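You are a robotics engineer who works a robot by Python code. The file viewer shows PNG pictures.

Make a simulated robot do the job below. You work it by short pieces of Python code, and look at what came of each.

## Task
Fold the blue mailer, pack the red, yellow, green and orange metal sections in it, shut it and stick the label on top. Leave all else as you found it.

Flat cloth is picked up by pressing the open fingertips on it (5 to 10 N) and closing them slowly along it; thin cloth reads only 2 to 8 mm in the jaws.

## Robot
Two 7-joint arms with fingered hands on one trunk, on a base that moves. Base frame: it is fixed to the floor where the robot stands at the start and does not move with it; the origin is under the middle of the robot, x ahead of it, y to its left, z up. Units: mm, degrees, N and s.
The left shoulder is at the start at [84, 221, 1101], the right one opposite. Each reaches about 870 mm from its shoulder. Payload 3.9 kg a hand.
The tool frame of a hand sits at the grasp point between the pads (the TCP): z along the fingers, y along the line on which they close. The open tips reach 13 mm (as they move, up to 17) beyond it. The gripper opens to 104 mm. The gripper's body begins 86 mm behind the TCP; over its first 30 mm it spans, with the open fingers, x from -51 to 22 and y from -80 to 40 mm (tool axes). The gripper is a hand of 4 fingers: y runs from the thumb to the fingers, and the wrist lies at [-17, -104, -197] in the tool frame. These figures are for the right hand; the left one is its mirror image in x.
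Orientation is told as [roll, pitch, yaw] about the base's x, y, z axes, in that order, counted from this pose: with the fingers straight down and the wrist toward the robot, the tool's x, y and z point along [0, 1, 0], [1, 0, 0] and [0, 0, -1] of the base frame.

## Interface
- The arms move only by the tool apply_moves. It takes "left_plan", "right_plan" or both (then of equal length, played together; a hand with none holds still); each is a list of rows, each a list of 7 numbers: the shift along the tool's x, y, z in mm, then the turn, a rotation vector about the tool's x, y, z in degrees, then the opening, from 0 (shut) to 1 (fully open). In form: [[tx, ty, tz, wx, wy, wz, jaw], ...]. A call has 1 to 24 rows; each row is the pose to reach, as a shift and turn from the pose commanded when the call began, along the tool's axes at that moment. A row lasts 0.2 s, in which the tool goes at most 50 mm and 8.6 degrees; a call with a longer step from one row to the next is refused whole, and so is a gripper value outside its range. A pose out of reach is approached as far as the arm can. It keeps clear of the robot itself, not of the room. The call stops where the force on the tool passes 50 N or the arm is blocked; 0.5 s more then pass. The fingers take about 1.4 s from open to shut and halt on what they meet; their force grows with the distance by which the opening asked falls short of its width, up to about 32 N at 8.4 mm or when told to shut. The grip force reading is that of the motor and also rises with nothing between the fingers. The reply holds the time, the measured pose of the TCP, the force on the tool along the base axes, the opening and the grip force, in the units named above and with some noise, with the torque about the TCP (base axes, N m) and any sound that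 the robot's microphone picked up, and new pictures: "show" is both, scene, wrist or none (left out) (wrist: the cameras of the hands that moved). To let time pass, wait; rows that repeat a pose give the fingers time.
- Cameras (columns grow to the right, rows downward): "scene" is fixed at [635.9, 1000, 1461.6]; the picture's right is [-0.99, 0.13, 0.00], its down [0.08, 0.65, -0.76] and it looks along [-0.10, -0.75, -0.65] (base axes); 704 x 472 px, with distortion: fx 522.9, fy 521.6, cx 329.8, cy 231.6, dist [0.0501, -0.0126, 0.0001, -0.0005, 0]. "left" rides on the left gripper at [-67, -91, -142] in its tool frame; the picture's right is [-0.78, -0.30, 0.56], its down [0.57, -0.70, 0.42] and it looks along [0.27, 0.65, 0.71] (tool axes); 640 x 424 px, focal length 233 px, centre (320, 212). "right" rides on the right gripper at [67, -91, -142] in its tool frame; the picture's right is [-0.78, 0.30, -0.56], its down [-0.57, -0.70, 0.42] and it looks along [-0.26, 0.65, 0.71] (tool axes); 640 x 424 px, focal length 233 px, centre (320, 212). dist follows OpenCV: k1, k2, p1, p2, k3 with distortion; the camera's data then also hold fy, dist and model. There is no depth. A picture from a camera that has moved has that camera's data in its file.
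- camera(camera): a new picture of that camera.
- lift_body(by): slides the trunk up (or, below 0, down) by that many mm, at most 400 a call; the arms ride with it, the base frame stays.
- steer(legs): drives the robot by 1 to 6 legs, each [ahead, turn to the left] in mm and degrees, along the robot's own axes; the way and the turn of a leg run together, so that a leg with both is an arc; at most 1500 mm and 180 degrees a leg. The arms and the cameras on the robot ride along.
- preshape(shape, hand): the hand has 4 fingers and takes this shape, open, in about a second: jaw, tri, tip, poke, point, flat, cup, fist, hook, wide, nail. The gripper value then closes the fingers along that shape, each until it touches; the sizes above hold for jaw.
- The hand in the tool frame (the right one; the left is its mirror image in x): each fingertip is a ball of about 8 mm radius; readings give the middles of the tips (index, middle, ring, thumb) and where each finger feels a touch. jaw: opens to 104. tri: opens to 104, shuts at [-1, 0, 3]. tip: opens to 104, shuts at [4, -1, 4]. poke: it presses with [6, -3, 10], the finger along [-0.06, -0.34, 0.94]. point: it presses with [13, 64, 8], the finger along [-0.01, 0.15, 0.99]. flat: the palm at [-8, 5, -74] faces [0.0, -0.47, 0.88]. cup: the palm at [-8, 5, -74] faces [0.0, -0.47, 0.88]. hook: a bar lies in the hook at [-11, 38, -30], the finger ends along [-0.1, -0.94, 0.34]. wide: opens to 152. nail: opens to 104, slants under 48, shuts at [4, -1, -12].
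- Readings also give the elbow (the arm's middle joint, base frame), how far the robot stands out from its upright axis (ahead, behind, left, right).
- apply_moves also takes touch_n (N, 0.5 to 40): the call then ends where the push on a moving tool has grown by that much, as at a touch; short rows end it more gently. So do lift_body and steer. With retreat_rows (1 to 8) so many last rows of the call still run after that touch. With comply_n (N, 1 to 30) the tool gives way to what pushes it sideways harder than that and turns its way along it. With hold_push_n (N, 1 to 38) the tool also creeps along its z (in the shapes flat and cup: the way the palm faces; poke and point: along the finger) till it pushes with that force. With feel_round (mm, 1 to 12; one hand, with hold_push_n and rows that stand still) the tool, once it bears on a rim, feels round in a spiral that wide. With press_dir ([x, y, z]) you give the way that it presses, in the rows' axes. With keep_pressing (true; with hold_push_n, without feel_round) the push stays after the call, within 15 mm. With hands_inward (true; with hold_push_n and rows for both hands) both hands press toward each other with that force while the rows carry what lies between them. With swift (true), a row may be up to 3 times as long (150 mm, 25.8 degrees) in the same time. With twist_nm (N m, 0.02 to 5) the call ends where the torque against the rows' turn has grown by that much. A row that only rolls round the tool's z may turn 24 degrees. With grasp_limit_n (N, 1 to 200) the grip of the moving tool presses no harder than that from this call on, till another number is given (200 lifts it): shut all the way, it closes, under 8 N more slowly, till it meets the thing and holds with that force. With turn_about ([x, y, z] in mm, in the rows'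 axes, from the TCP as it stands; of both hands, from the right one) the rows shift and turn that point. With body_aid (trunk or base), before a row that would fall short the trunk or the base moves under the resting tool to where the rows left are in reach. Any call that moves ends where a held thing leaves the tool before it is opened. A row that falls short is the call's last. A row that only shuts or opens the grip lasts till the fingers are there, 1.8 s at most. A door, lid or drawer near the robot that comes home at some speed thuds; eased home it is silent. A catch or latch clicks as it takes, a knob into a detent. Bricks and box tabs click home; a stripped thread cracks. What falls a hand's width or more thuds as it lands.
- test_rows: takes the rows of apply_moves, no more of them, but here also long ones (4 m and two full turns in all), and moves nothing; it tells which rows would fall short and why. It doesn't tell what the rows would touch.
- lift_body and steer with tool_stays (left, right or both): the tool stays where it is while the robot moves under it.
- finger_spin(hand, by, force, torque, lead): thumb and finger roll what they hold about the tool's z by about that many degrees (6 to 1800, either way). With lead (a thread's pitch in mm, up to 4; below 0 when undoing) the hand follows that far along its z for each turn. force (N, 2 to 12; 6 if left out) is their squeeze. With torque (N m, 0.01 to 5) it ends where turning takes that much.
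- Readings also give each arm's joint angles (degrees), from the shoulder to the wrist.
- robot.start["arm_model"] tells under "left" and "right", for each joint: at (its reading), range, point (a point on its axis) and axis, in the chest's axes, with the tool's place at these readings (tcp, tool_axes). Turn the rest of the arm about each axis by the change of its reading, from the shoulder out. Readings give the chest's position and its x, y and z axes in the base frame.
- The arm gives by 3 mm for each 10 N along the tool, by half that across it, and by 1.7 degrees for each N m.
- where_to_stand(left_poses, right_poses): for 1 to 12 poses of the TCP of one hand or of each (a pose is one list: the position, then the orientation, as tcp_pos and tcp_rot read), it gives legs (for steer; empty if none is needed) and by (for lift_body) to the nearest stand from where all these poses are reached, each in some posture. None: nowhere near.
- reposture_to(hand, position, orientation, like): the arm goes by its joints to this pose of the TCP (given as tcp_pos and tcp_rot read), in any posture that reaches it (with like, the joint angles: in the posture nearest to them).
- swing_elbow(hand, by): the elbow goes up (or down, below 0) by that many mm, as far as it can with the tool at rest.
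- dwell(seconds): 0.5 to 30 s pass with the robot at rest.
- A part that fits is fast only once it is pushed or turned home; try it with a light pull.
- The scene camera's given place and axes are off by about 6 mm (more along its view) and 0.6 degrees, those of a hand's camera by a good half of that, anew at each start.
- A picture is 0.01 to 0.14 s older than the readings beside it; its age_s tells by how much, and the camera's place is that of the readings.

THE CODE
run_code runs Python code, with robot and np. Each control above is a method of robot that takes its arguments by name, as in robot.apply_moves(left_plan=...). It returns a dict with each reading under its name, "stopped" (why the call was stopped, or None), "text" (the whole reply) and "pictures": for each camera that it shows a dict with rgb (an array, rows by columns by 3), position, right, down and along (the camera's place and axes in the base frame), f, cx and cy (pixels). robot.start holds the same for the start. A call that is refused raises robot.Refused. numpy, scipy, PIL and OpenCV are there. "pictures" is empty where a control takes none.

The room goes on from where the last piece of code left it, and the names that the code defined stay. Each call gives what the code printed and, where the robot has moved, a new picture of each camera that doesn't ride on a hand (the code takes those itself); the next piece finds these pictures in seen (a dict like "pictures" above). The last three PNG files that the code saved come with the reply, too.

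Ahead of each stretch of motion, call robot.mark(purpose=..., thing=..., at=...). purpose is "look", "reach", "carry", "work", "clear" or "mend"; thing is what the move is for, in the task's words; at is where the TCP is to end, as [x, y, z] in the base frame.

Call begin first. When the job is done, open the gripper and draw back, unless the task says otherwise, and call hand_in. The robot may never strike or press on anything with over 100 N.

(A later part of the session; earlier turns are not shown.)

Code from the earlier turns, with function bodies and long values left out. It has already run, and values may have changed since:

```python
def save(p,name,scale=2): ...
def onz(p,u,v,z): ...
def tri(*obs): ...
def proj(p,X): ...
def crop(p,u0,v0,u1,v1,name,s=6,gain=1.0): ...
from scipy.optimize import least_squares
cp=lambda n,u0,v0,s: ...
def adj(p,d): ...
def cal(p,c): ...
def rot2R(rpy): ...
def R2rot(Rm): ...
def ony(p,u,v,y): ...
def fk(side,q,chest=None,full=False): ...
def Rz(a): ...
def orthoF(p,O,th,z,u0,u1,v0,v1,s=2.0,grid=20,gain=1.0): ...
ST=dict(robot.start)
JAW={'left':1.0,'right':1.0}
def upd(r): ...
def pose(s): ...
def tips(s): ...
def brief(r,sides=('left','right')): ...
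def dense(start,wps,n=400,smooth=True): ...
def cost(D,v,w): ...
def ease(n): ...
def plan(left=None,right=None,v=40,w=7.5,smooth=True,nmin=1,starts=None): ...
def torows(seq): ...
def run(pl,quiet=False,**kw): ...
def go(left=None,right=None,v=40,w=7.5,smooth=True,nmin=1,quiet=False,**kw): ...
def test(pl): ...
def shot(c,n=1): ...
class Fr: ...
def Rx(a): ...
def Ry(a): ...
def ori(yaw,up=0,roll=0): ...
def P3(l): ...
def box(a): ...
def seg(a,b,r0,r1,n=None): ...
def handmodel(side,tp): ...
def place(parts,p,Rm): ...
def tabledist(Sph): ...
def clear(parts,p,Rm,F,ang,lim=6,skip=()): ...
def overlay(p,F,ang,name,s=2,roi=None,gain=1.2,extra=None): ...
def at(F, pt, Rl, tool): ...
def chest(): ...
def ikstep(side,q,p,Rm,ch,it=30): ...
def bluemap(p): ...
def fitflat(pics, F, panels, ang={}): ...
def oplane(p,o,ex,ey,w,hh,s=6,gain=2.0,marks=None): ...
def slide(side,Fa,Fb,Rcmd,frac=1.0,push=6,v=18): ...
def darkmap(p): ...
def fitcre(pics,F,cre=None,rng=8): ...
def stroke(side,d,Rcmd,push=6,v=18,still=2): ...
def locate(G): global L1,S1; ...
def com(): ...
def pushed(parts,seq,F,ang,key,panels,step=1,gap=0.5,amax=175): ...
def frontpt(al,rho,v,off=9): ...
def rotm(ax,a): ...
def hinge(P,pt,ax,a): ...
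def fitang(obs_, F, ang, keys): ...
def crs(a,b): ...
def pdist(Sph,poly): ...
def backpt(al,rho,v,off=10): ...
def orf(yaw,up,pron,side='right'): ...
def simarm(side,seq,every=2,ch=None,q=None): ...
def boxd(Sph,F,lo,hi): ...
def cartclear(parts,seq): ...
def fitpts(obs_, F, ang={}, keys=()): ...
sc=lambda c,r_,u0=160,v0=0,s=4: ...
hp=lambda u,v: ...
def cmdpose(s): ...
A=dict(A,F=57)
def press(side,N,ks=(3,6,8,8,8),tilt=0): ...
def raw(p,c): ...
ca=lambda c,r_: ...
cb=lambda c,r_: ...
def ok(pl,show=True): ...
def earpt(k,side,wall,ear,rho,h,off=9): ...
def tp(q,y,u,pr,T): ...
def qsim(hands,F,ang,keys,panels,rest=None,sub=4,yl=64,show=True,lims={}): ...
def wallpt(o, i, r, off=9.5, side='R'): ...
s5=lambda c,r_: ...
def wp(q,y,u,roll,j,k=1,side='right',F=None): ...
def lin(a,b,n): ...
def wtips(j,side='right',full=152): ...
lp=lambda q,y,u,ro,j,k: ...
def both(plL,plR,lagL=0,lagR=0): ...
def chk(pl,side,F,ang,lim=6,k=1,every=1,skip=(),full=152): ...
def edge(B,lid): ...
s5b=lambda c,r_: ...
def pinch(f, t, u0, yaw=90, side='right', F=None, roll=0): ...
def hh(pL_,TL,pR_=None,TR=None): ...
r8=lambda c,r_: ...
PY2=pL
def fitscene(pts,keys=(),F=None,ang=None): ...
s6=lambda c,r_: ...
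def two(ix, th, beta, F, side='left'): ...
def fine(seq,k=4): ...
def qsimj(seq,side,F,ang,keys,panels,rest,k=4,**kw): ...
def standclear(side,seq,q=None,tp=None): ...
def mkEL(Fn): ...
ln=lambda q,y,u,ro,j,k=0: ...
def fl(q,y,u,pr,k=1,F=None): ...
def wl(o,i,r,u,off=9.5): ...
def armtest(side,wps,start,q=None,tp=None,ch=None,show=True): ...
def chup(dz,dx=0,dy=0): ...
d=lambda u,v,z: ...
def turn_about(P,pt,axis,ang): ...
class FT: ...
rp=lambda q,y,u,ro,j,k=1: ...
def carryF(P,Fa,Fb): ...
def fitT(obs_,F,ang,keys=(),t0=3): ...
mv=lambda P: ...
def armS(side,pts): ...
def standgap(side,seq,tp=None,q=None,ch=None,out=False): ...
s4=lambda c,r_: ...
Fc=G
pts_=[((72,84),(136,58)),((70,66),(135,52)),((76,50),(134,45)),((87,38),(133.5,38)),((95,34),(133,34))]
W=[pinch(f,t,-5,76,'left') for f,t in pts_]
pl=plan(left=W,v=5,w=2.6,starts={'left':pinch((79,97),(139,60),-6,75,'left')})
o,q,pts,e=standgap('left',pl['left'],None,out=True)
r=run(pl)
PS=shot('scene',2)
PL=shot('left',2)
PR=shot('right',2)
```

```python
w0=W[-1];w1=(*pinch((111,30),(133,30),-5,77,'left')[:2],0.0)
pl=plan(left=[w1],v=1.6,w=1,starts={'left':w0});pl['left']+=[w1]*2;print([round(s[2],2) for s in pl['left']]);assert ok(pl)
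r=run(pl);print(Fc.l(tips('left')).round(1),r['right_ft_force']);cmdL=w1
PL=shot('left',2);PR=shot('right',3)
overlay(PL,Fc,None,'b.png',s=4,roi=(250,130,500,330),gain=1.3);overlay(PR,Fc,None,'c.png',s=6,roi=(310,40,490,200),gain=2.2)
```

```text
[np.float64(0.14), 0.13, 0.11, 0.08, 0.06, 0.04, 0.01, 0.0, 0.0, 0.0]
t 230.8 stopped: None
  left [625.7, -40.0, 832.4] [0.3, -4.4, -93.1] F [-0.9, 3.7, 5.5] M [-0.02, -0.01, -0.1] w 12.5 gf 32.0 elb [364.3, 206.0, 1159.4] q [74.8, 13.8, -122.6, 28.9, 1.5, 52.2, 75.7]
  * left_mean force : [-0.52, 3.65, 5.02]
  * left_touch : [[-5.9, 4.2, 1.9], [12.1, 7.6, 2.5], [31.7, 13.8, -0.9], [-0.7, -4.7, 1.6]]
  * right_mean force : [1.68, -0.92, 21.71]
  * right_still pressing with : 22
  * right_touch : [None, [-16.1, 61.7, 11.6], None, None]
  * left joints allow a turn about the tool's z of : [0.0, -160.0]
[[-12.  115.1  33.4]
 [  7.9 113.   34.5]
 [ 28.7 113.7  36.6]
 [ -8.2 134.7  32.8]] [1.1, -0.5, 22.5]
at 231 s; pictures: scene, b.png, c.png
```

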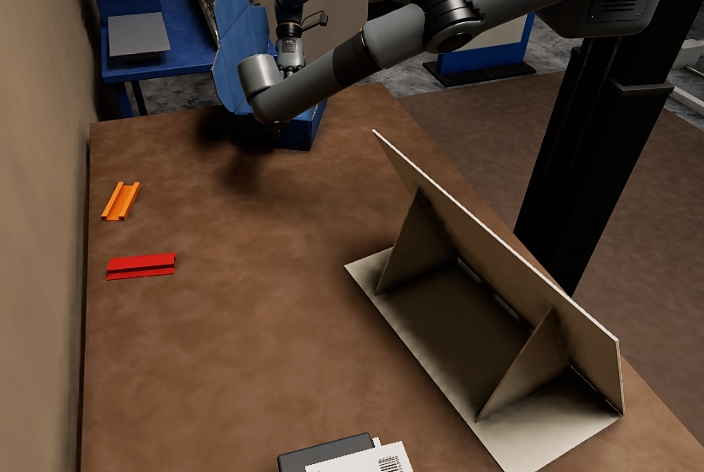

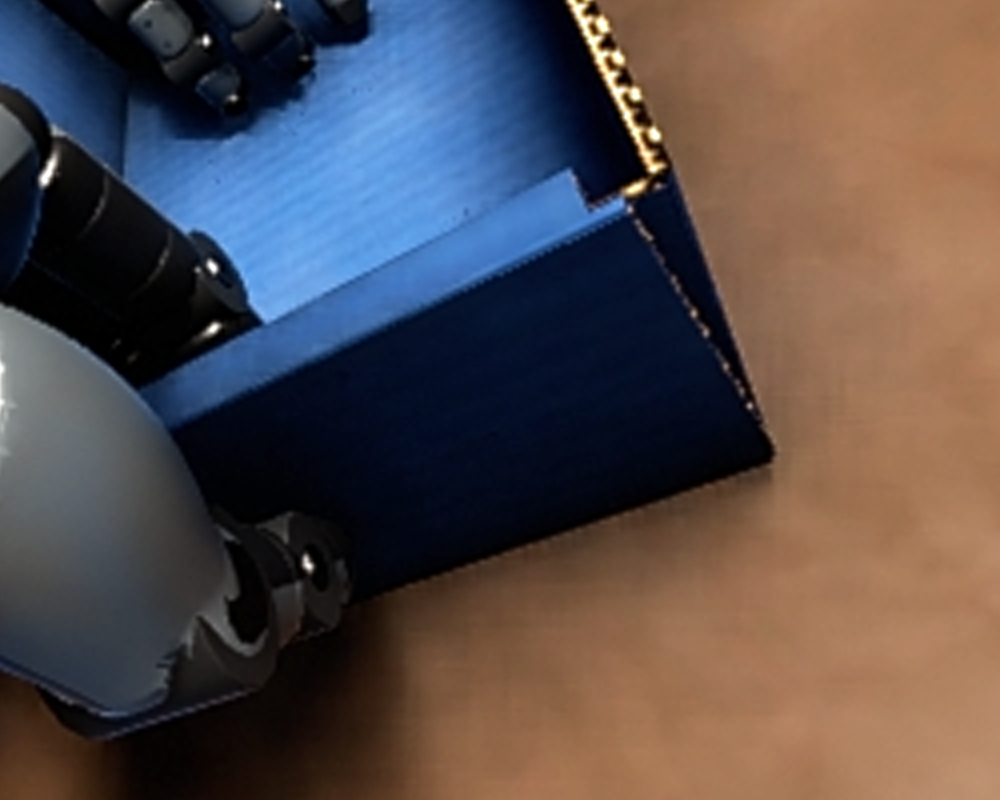

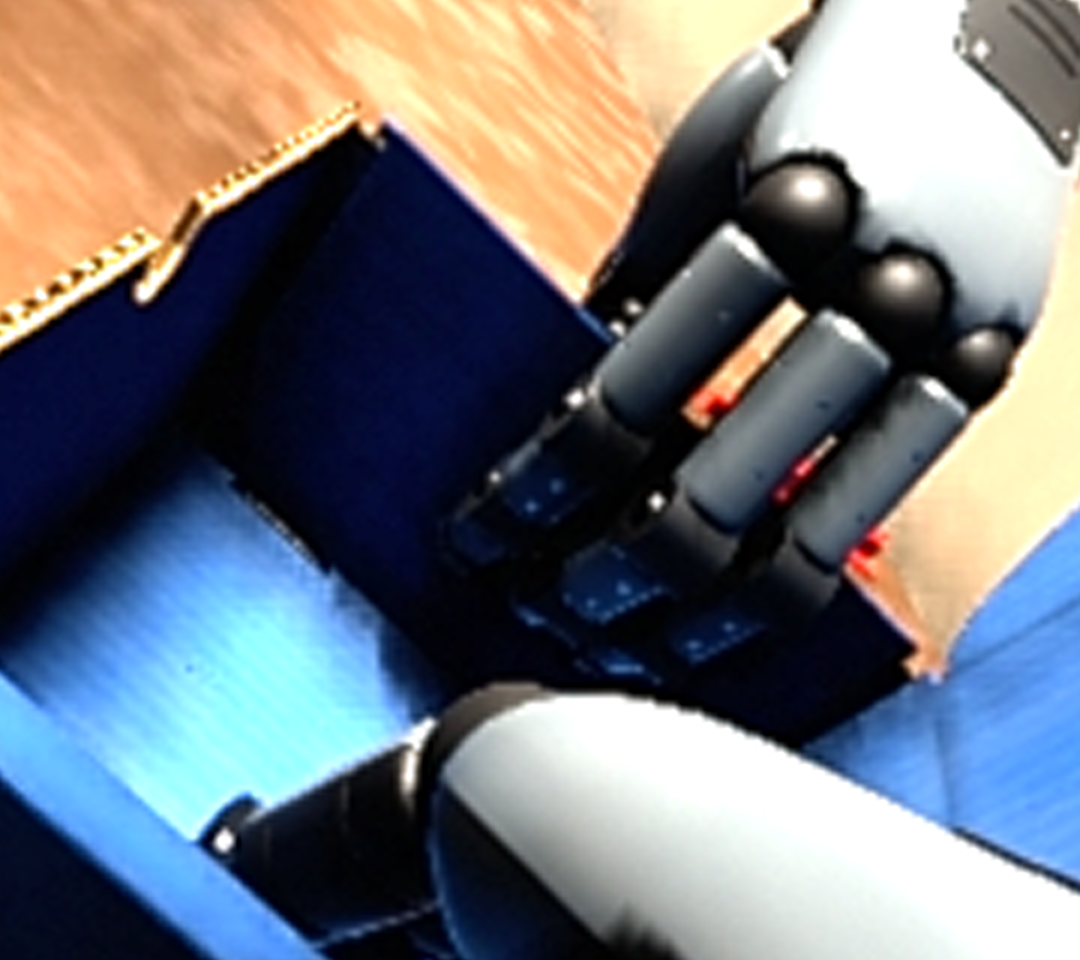

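```python
x,e=tri((PL,250+572/4-.5,130+170/4-.5),(PR,310+385/6-.5,40+122/6-.5));print(Fc.l(x).round(1),e)
for (u_,v_),z in (((572,170),81),((630,203),79),((773,457),-1.8)): print(Fc.l(onz(PL,250+u_/4-.5,130+v_/4-.5,797.8+z)).round(1))
A.update(oL=90,iL=180,sL=90,eFL=90,eBL=90)
sR=cmdpose('right');pR=pose('right');print(Fc.l(sR[0]),Fc.l(pR[0]))
hov=rp((-58,120,100),50,6,0,.42)
WR=[(pR[0]+[0,0,30],pR[1],.68),(pR[0]+d(0,2,90),pR[1],.66),rp((-12,-20,135),85,2,2,.55),rp((-52,80,128),62,4,0,.44),rp((-58,118,112),51,6,0,.42),hov]
pl=plan(right=WR,v=30,w=6,starts={'right':sR})
chk(pl,'right',Fc,A,lim=10)
print([hh(pose('left'),ST['left_fingertips'],s[:2],wtips(s[2]))[0] for s in pl['right'][-5:]],ok(pl))
low=rp((-58,120,84),50,6,0,.42);print(hh(pose('left'),ST['left_fingertips'],low[:2],wtips(.42)),clear(handmodel('right',wtips(.42)),*low[:2],Fc,A,10))
```

```text
[-81.9 119.9  80.5] [1.0, 1.0]
[-81.  120.5  81. ]
[-85.3 127.5  79. ]
[-83.5 125.4  -1.8]
[  -7.9 -110.5   -3.7] [  -7.2 -110.9    8.7]
0 j0.68 [ -5. -50.  -8.] [  -0. -170.   -7.] index-table:-12 index-base:-8 middle-table:-14 middle-base:-6 ring-table:-11 ring-base:-8 thumb-oR:10 thumb-sR:10 palm-eFR:9 palm-eBR:5 palm-oR:1 palm-sR:-2 palm-iR:-2
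1 j0.68 [ -4. -50.   3.] [  -0. -170.    3.] index-table:-2 index-base:-3 middle-table:-3 middle-base:-5 ring-table:-1 ring-base:-2 palm-oR:9 palm-sR:7 palm-iR:7
2 j0.68 [ -4. -50.  25.] [   0. -170.   22.] 
3 j0.67 [ -4. -50.  53.] [   0. -169.   49.] 
4 j0.67 [ -3. -50.  81.] [   0. -168.   77.] 
5 j0.64 [ -2. -49. 106.] [  -4. -162.  103.] 
6 j0.59 [ -6. -36. 126.] [ -17. -142.  124.] 
7 j0.55 [-12. -19. 135.] [ -33. -117.  134.] 
8 j0.52 [-21.   2. 135.] [-50. -89. 133.] 
9 j0.50 [-30.  23. 134.] [-66. -62. 131.] 
10 j0.48 [-40.  45. 132.] [-81. -35. 129.] 
11 j0.45 [-48.  66. 130.] [-94.  -6. 126.] 
12 j0.44 [-54.  88. 127.] [-105.   23.  122.] 
13 j0.43 [-57. 110. 120.] [-113.   51.  114.] 
14 j0.42 [-58. 119. 110.] [-117.   64.  103.] 
15 j0.42 [-58. 120. 100.] [-118.   66.   93.] 
[(28, 'palm', 'middle'), (15, 'palm', 'ring'), (7, 'palm', 'ring'), (3, 'palm', 'ring'), (1, 'palm', 'ring')] True
[(0, 'palm', 'ring'), (6, 'index', 'ring'), (10, 'palm', 'middle')] index-eFL:7 index-oL:3 index-sL:3 index-iL:9 middle-eFL:-0 middle-oL:-0 middle-sL:-2 middle-iL:-2 ring-sL:8 ring-iL:8
at 231 s; pictures: scene
```

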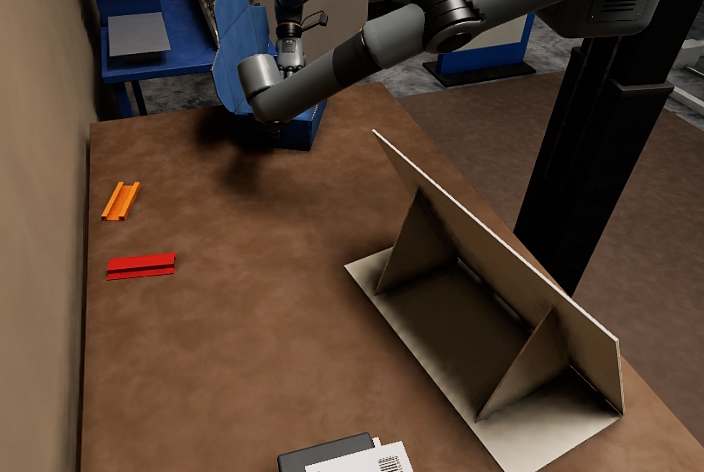

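```python
for u_ in(-62,-67):
  for yw in(35,50):
    for up in(8,16):
      for ro in(-10,0,10):
        w=rp((u_,121,86),yw,up,ro,.42);T=Fc.l(w[0]+wtips(.42)@w[1].T)
        print(u_,yw,up,ro,hh(pose('left'),ST['left_fingertips'],w[:2],wtips(.42))[0],T[[0,2,3]].round().astype(int).tolist(),clear(handmodel('right',wtips(.42)),*w[:2],Fr(*Fc.w([-3,2,0])[:2],Fc.th),A,4))
```

```text
-62 35 8 -10 (12, 'palm', 'ring') [[-74, 138, 83], [-51, 103, 94], [-133, 85, 75]] middle-eFL:2 middle-oL:2 middle-sL:0 middle-iL:0
-62 35 8 0 (9, 'palm', 'ring') [[-75, 138, 87], [-50, 103, 90], [-133, 85, 77]] middle-eFL:2 middle-oL:2 middle-sL:0 middle-iL:0
-62 35 8 10 (6, 'palm', 'ring') [[-75, 138, 90], [-49, 103, 86], [-133, 84, 78]] middle-eFL:2 middle-oL:2 middle-sL:0 middle-iL:0
-62 35 16 -10 (16, 'palm', 'ring') [[-74, 139, 83], [-52, 103, 93], [-131, 86, 64]] middle-eFL:2 middle-oL:2 middle-sL:0 middle-iL:0
-62 35 16 0 (13, 'palm', 'ring') [[-75, 138, 87], [-50, 103, 90], [-132, 86, 66]] middle-eFL:2 middle-oL:2 middle-sL:0 middle-iL:0
-62 35 16 10 (10, 'palm', 'ring') [[-75, 137, 90], [-49, 103, 86], [-132, 85, 67]] middle-eFL:2 middle-oL:2 middle-sL:0 middle-iL:0
-62 50 8 -10 (9, 'palm', 'ring') [[-78, 135, 83], [-47, 107, 94], [-122, 68, 75]] index-oL:2 index-sL:2 middle-eFL:2 middle-oL:2 middle-sL:0 middle-iL:0
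-62 50 8 0 (5, 'palm', 'ring') [[-79, 134, 87], [-46, 107, 90], [-122, 68, 77]] index-oL:4 index-sL:4 middle-eFL:2 middle-oL:2 middle-sL:0 middle-iL:0
-62 50 8 10 (0, 'palm', 'ring') [[-79, 134, 90], [-45, 107, 86], [-121, 67, 78]] middle-eFL:2 middle-oL:2 middle-sL:0 middle-iL:0
-62 50 16 -10 (12, 'palm', 'ring') [[-78, 135, 83], [-47, 106, 93], [-120, 70, 64]] index-oL:2 index-sL:2 middle-eFL:2 middle-oL:2 middle-sL:0 middle-iL:0
-62 50 16 0 (8, 'palm', 'ring') [[-79, 134, 87], [-46, 106, 90], [-120, 69, 66]] index-oL:4 index-sL:4 middle-eFL:2 middle-oL:2 middle-sL:0 middle-iL:0
-62 50 16 10 (4, 'palm', 'ring') [[-79, 133, 90], [-45, 107, 86], [-120, 68, 67]] middle-eFL:2 middle-oL:2 middle-sL:0 middle-iL:0
-67 35 8 -10 (17, 'palm', 'ring') [[-79, 138, 83], [-56, 103, 94], [-138, 85, 75]] middle-eFL:2 middle-oL:2 middle-sL:0 middle-iL:0
-67 35 8 0 (14, 'palm', 'ring') [[-80, 138, 87], [-55, 103, 90], [-138, 85, 77]] middle-eFL:2 middle-oL:2 middle-sL:0 middle-iL:0
-67 35 8 10 (10, 'palm', 'ring') [[-80, 138, 90], [-54, 103, 86], [-138, 84, 78]] middle-eFL:2 middle-oL:2 middle-sL:0 middle-iL:0
-67 35 16 -10 (21, 'palm', 'ring') [[-79, 139, 83], [-57, 103, 93], [-136, 86, 64]] middle-eFL:2 middle-oL:2 middle-sL:0 middle-iL:0
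-67 35 16 0 (18, 'palm', 'ring') [[-80, 138, 87], [-55, 103, 90], [-137, 86, 66]] middle-eFL:2 middle-oL:2 middle-sL:0 middle-iL:0
-67 35 16 10 (15, 'palm', 'ring') [[-80, 137, 90], [-54, 103, 86], [-137, 85, 67]] middle-eFL:2 middle-oL:2 middle-sL:0 middle-iL:0
-67 50 8 -10 (14, 'palm', 'ring') [[-83, 135, 83], [-52, 107, 94], [-127, 68, 75]] index-oL:2 index-sL:2 middle-eFL:2 middle-oL:2 middle-sL:0 middle-iL:0
-67 50 8 0 (10, 'palm', 'ring') [[-84, 134, 87], [-51, 107, 90], [-127, 68, 77]] index-oL:4 middle-eFL:2 middle-oL:2 middle-sL:0 middle-iL:0
-67 50 8 10 (4, 'palm', 'ring') [[-84, 134, 90], [-50, 107, 86], [-126, 67, 78]] middle-eFL:2 middle-oL:2 middle-sL:0 middle-iL:0
-67 50 16 -10 (17, 'palm', 'ring') [[-83, 135, 83], [-52, 106, 93], [-125, 70, 64]] index-oL:2 index-sL:2 middle-eFL:2 middle-oL:2 middle-sL:0 middle-iL:0
-67 50 16 0 (13, 'palm', 'ring') [[-84, 134, 87], [-51, 106, 90], [-125, 69, 66]] index-oL:4 middle-eFL:2 middle-oL:2 middle-sL:0 middle-iL:0
-67 50 16 10 (9, 'palm', 'ring') [[-84, 133, 90], [-50, 107, 86], [-125, 68, 67]] middle-eFL:2 middle-oL:2 middle-sL:0 middle-iL:0
at 231 s; pictures: none, as the robot has not moved
```

```python
hov=rp((-63,121.5,100),35,12,0,.42)
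WR=[(pR[0]+[0,0,30],pR[1],.68),(pR[0]+d(0,2,95),pR[1],.66),rp((-14,-22,142),80,2,2,.55),rp((-58,75,135),50,8,0,.44),rp((-63,119,114),36,12,0,.42),hov]
pl=plan(right=WR,v=30,w=6,starts={'right':sR})
hs=[hh(pose('left'),ST['left_fingertips'],s[:2],wtips(s[2]))[0][0] for s in pl['right']];print(hs);assert min(hs)>8 and ok(pl)
chk(pl,'right',Fc,A,lim=10,every=2)
robot.mark(purpose='reach',thing='blue mailer: top of the left wall',at=hov[0].round().tolist())
r=run(pl);print(Fc.l(tips('right')).round(1),Fc.l(tips('left')).round(1),r['left_ft_force'])
PL=shot('left',2);PR=shot('right',3)
overlay(PL,Fc,A,'b.png',s=2,gain=1.3);overlay(PR,Fc,A,'c.png',s=2,gain=1.6)
```

```text
[120, 119, 118, 118, 119, 124, 118, 109, 97, 82, 67, 53, 41, 34, 23, 17, 13, 12]
0 j0.68 [ -5. -50.  -8.] [  -0. -170.   -7.] index-table:-12 index-base:-8 middle-table:-14 middle-base:-6 ring-table:-11 ring-base:-8 thumb-oR:10 thumb-sR:10 palm-eFR:9 palm-eBR:5 palm-oR:1 palm-sR:-2 palm-iR:-2
2 j0.68 [ -4. -50.  26.] [   0. -170.   23.] 
4 j0.67 [ -3. -50.  84.] [   0. -168.   80.] 
6 j0.61 [ -4. -42. 126.] [ -16. -151.  123.] 
8 j0.54 [-16. -17. 142.] [ -48. -111.  140.] 
10 j0.50 [-33.  18. 142.] [-80. -63. 136.] 
12 j0.46 [-51.  56. 138.] [-109.   -9.  130.] 
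14 j0.43 [-61.  95. 130.] [-127.   46.  119.] 
16 j0.42 [-63. 120. 110.] [-133.   84.   95.] 
17 j0.42 [-63. 121. 100.] [-134.   86.   85.] 
t 235.2 stopped: None
  right [526.4, -36.8, 890.7] [0.0, -11.0, 18.8] F [0.4, -0.2, -0.6] M [-0.01, -0.02, -0.01] w 63.8 gf 0.1 elb [232.6, -403.3, 1079.1] q [33.0, 47.4, -67.5, 116.8, 3.2, -58.8, 69.1]
  * left_touch : [[-5.8, 4.3, 2.4], [11.9, 8.2, 1.0], [32.1, 13.1, -1.1], [0.5, -3.7, 1.4]]
  * right joints allow a turn about the tool's z of : [90.0, -60.0]
[[ -75.6  131.1   96.4]
 [ -63.1  113.7   96.4]
 [ -50.8   96.1  101.1]
 [-134.1   77.9   83.1]] [[ -9.3 112.1  31.1]
 [  9.4 112.4  32.8]
 [ 30.5 112.4  36.8]
 [ -4.5 131.5  32.3]] [-0.3, 0.4, 6.8]
at 235 s; pictures: scene, b.png, c.png
```

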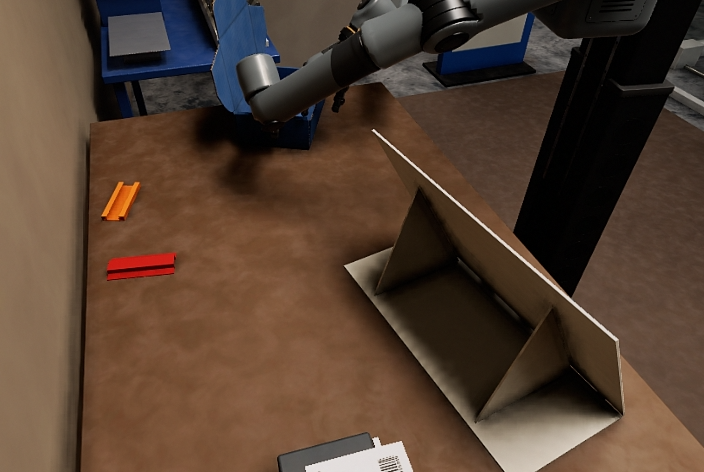

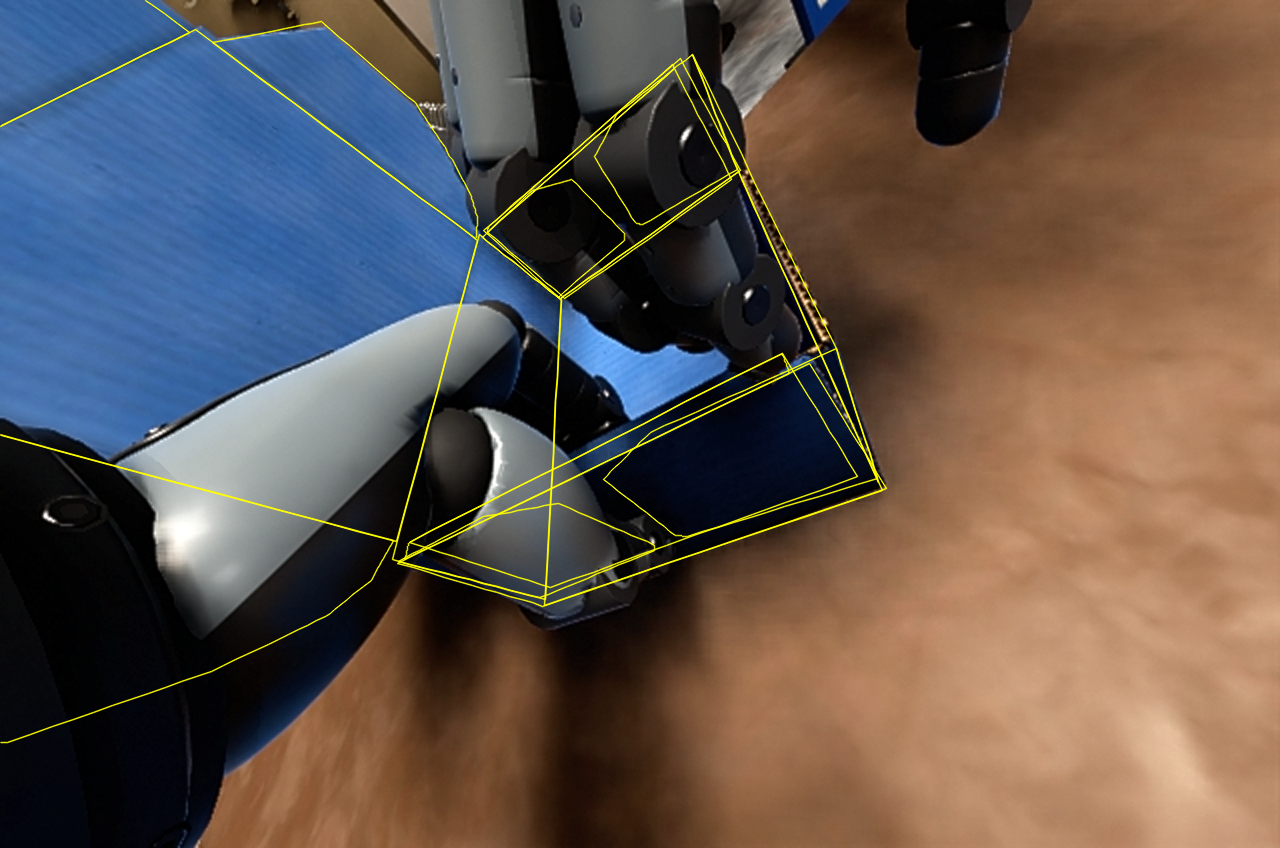

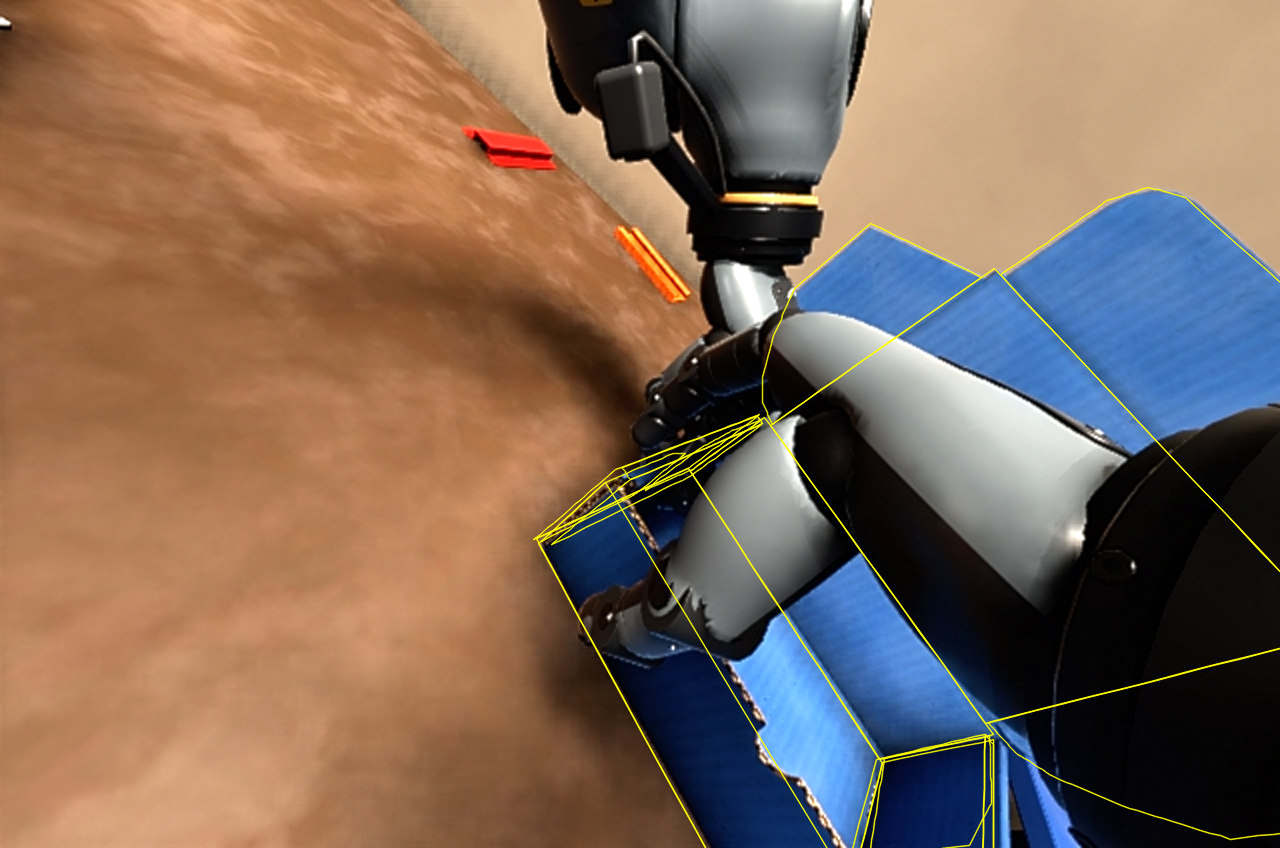

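```python
p,Rm=pose('right');lat=Rm.T@d(1,5.8,0);dnv=Rm.T@[0,0,-1.]
rows=[[*(lat*f+dnv*k),0,0,0,.42] for f,k in((.7,0),(1,1),(1,4),(1,7),(1,9),(1,9),(1,9),(1,9))]
robot.mark(purpose='work',thing='blue mailer: top of the left wall',at=(p+d(1,5.8,-12)).round().tolist())
r=upd(robot.apply_moves(right_plan=rows,hold_push_n=16,keep_pressing=True,press_dir=dnv.tolist()));brief(r)
print(Fc.l(tips('right')).round(1),Fc.l(tips('left')).round(1))
PL=shot('left',2);overlay(PL,Fc,None,'b.png',s=4,roi=(250,100,500,300),gain=1.6)
```

```text
t 237.1 stopped: None
  left [626.7, -42.6, 831.5] [0.3, -4.1, -93.1] F [5.6, -0.4, 2.8] M [0.06, 0.1, -0.1] w 12.1 gf 31.7 elb [362.5, 202.4, 1159.0] q [74.8, 13.5, -122.7, 28.5, 1.6, 52.4, 75.8]
  right [530.6, -29.2, 878.0] [-0.5, -13.2, 19.1] F [-3.7, -1.5, 18.9] M [-0.07, -0.79, -0.08] w 63.2 gf 0.0 elb [231.6, -393.4, 1064.4] q [31.5, 45.0, -68.2, 113.4, -1.8, -56.7, 70.3]
  * left_mean force : [4.46, -0.29, 3.43]
  * left_touch : [[-5.7, 4.5, 1.7], [12.3, 8.4, 3.1], [32.3, 13.0, -0.6], [-0.3, -4.5, 1.1]]
  * right_mean force : [-2.9, -0.93, 18.26]
  * right_still pressing with : 16
  * right_touch : [None, [-15.4, 38.7, 11.7], None, None]
  * right joints allow a turn about the tool's z of : [100.0, -60.0]
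[[ -74.   139.6   85.1]
 [ -61.4  122.3   85.3]
 [ -49.2  104.6   90.2]
 [-131.7   86.4   68.9]] [[ -9.7 112.4  31. ]
 [  9.  112.8  32.8]
 [ 30.1 112.8  36.8]
 [ -5.3 132.6  32.5]]
at 237 s; pictures: scene, b.png
```

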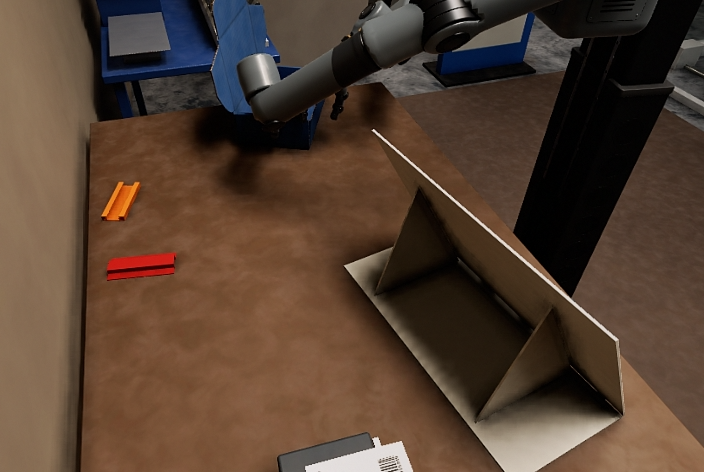

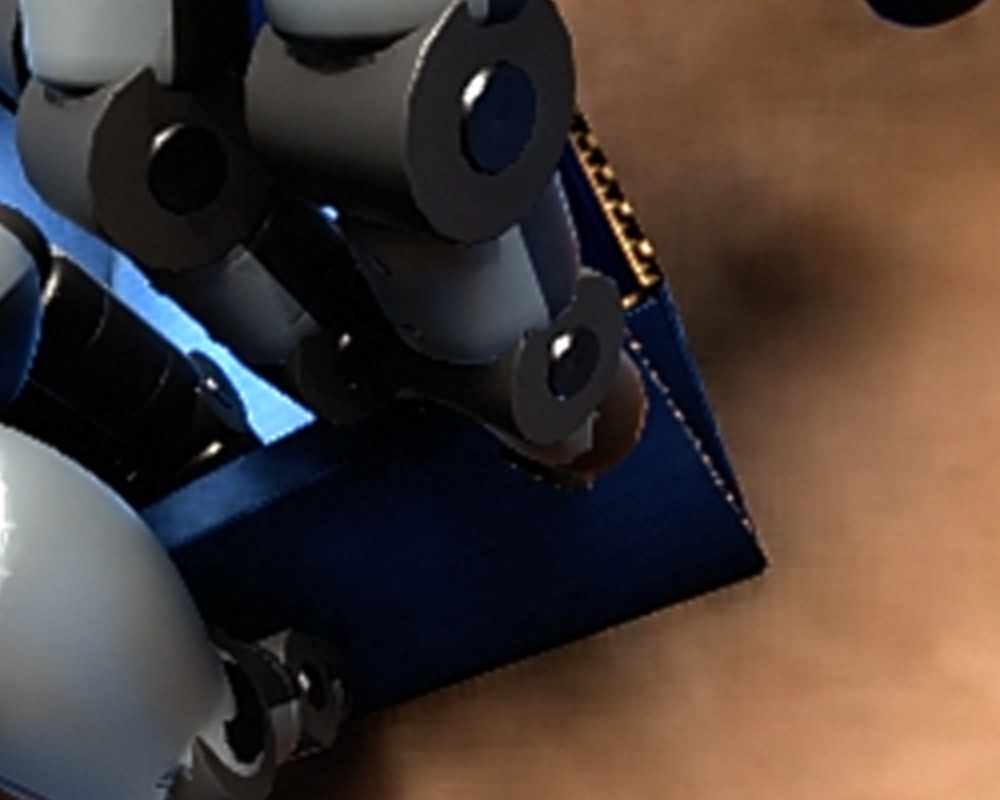

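```python
robot.mark(purpose='work',thing='blue mailer: left wall tabs',at=pose('left')[0].round().tolist())
r=upd(robot.apply_moves(left_plan=[[0,0,-1,0,0,0,j] for j in(.08,.1,.115,.115)]));JAW['left']=.115;brief(r)
print(Fc.l(tips('right')).round(1),Fc.l(tips('left')).round(1))
PL=shot('left',2);overlay(PL,Fc,None,'b.png',s=4,roi=(250,100,500,300),gain=1.6)
```

```text
t 238.9 stopped: None
  left [625.5, -42.2, 830.6] [0.3, -4.2, -93.1] F [-0.4, -1.3, 0.7] M [-0.01, -0.01, -0.02] w 18.4 gf 0.0 elb [360.5, 206.5, 1158.6] q [74.8, 13.9, -122.5, 29.0, 1.5, 52.3, 75.6]
  right [530.3, -29.0, 878.2] [-0.4, -12.9, 18.9] F [-3.3, -1.1, 15.2] M [0.0, -0.67, -0.03] w 63.4 gf 0.1 elb [231.7, -390.5, 1067.1] q [31.7, 45.0, -68.1, 113.5, -1.3, -56.8, 70.1]
  * left_mean force : [0.45, -0.57, 1.06]
  * left_touch : [[-5.6, 5.1, 3.1], [12.7, 10.0, 2.0], [32.7, 14.5, -0.5], None]
  * right_mean force : [-3.52, -0.6, 16.57]
  * right_still pressing with : 16
  * right_touch : [None, [-16.6, 40.4, 12.9], None, None]
  * left joints allow a turn about the tool's z of : [0.0, -90.0]
  * heard : click, click
[[ -74.2  139.6   85.1]
 [ -61.6  122.3   85.3]
 [ -49.5  104.6   90.1]
 [-132.2   86.6   69.3]] [[-10.3 108.1  30.2]
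 [  8.9 110.6  32.2]
 [ 29.1 110.1  35.3]
 [ -6.  134.2  31.2]]
at 239 s; pictures: scene, b.png
```

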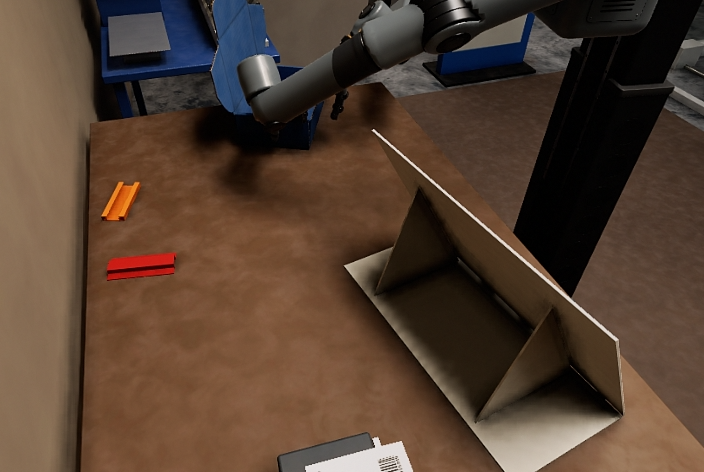

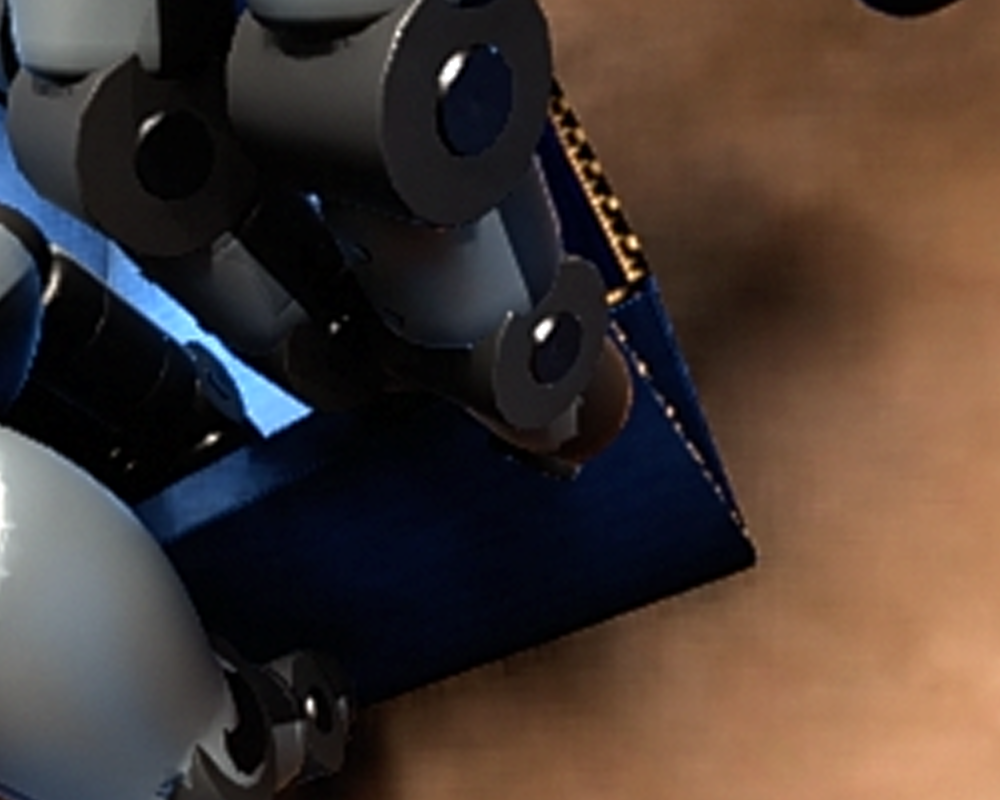

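```python
PS=shot('scene',6);PR2=shot('right',4)
crop(PS,90,170,190,290,'a.png',s=9,gain=1.2)
crop(PR2,220,45,370,170,'b.png',s=8,gain=1.2)
print(ST['stands out'],ST['trunk travel left (down, up)'])
```

```text
[691.0, 235.0, 289.0, 461.0] [-697.0, 243.0]
at 239 s; pictures: a.png, b.png
```

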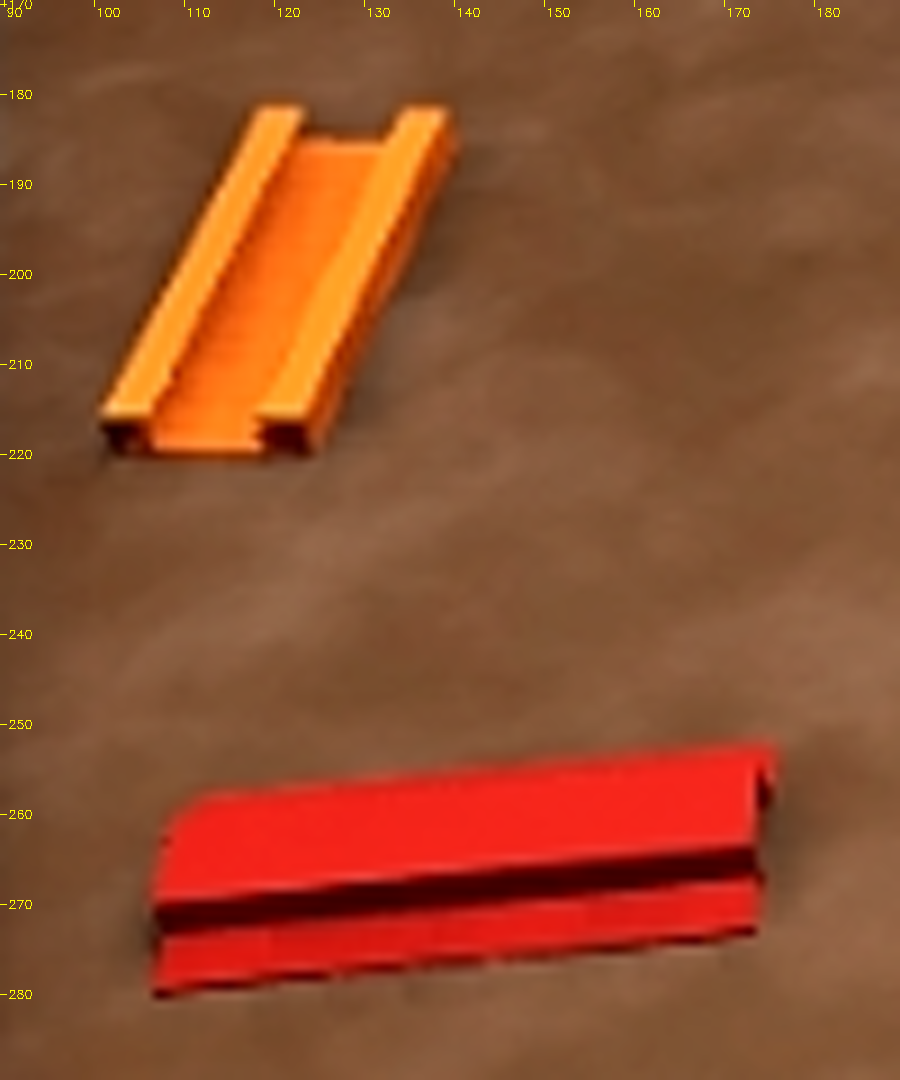

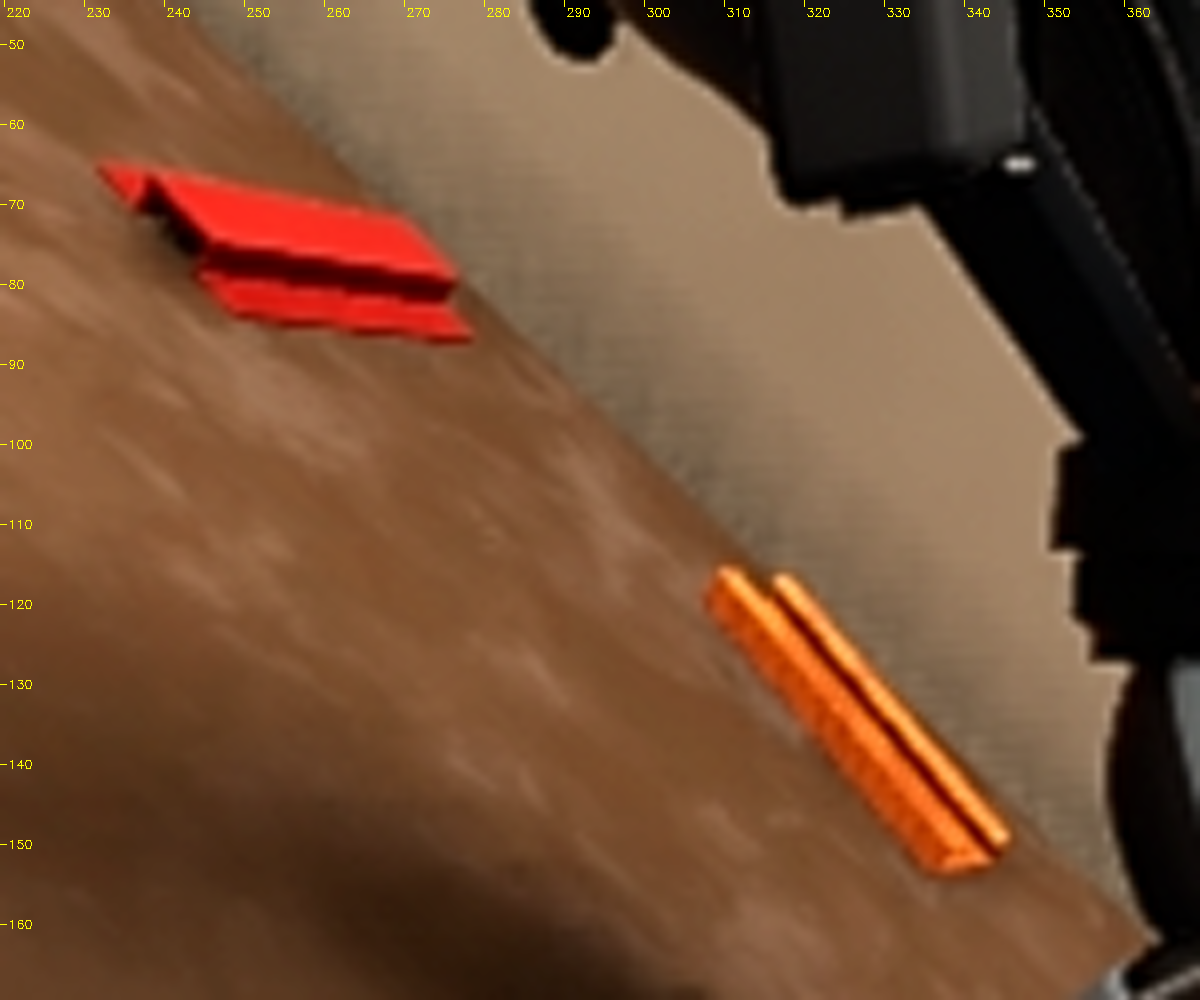

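```python
c9=lambda c,r_:(90+c/9-.5,170+r_/9-.5);c8=lambda c,r_:(220+c/8-.5,45+r_/8-.5)
def fitobj(obs_,x0,z0=796):
    # x: cx,cy,yaw,L,W,H,w2 ; obs: pic,(a,b,c,b2),u,v ; local = (a*L/2,b*W/2+b2*w2/2,c*H)
    def P(x,m): return np.array([x[0],x[1],z0])+Rz(x[2])@[m[0]*x[3]/2,m[1]*x[4]/2+(m[3]*x[6]/2 if len(m)>3 else 0),m[2]*x[5]]
    s=least_squares(lambda x:np.concatenate([proj(p,P(x,m))[0]-[u,v] for p,m,u,v in obs_]),x0,loss='soft_l1');print(s.x.round(1),s.fun.round(1));return s.x
# orange: long axis toward +y (a=+1 is the +y end), b=+1 is the -x side
OR=fitobj([(PS,(-1,-1,1),*c9(258,106)),(PS,(-1,1,1),*c9(447,108)),(PS,(1,-1,1),*c9(100,418)),(PS,(1,1,1),*c9(307,419)),(PS,(1,-1,0),*c9(107,456)),(PS,(1,1,0),*c9(320,458)),(PS,(-1,1,0),*c9(459,145)),
 (PR2,(1,1,1),*c8(718,566)),(PR2,(1,-1,1),*c8(788,574)),(PR2,(-1,-1,1),*c8(1010,838)),(PR2,(1,1,0),*c8(703,602)),(PR2,(-1,1,0),*c8(932,872))],[942,128,85,115,45,12,0])
RD=fitobj([(PS,(1,1,0),*c9(152,997)),(PS,(-1,1,0),*c9(757,933)),(PS,(1,0,1,1),*c9(153,906)),(PS,(-1,0,1,1),*c9(756,846)),(PS,(-1,-1,0.1),*c9(775,742)),
 (PR2,(-1,1,0.1),*c8(96,163)),(PR2,(-1,0,1,1),*c8(152,174)),(PR2,(-1,0,1,-1),*c8(212,248)),(PR2,(1,0,1,1),*c8(405,215)),(PR2,(1,0,1,-1),*c8(457,280)),(PR2,(-1,-1,0),*c8(232,320)),(PR2,(1,-1,0),*c8(473,340))],[878,322,0,115,55,12,25])
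```

```text
[942.7 126.1  82.8 111.   43.4  11.1   0. ] [-0.4 -0.2 -0.1 -0.4 -0.4 -0.4 -0.4 -0.5  0.5 -0.2 -0.3 -0.4 -0.1 -0.2 -0.7  0.4 -0.4  0.5 -0.5  0.3 -1.5 -0.5 -1.2  0.4]
[878.8 313.5   1.5 110.9  52.6   9.7  24.9] [-0.2 -0.5 -0.1 -0.7 -0.6 -0.1 -0.6 -0.6 -0.2 -0.8 -0.6 -0.1 -1.  -0.3  0.  -0.4 -1.2  0.7 -0.6  0.2  0.2 -0.1 -0.7  0.4]
at 239 s; pictures: none, as the robot has not moved
```

```python
crop(PS,480,0,704,320,'a.png',s=4,gain=3.0)
save(PY2,'b.png',2)
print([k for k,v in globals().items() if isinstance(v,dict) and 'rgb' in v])
print(robot.start['text'][:3000])
```

```text
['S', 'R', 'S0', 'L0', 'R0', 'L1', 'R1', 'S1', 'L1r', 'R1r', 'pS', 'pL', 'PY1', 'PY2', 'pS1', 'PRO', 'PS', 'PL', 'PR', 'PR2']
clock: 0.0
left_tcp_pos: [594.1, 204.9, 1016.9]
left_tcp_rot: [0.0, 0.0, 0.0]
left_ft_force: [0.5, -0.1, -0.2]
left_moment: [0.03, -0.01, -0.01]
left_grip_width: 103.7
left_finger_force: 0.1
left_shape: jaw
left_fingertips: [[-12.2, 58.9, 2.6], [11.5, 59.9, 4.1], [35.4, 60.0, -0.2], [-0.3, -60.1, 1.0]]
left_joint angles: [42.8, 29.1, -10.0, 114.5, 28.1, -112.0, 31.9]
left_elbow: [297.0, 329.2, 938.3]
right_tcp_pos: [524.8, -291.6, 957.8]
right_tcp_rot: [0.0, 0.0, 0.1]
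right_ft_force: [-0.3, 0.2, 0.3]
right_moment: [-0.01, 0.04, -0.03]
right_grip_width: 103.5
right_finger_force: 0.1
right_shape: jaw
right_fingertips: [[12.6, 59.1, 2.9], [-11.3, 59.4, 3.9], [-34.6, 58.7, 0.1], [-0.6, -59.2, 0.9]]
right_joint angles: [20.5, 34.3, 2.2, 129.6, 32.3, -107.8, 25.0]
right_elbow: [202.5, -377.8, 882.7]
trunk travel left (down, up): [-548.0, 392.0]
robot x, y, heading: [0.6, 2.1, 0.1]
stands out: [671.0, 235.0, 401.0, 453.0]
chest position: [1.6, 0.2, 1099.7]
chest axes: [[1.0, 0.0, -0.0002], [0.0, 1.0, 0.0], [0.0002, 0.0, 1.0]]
at 239 s; pictures: a.png, b.png
```

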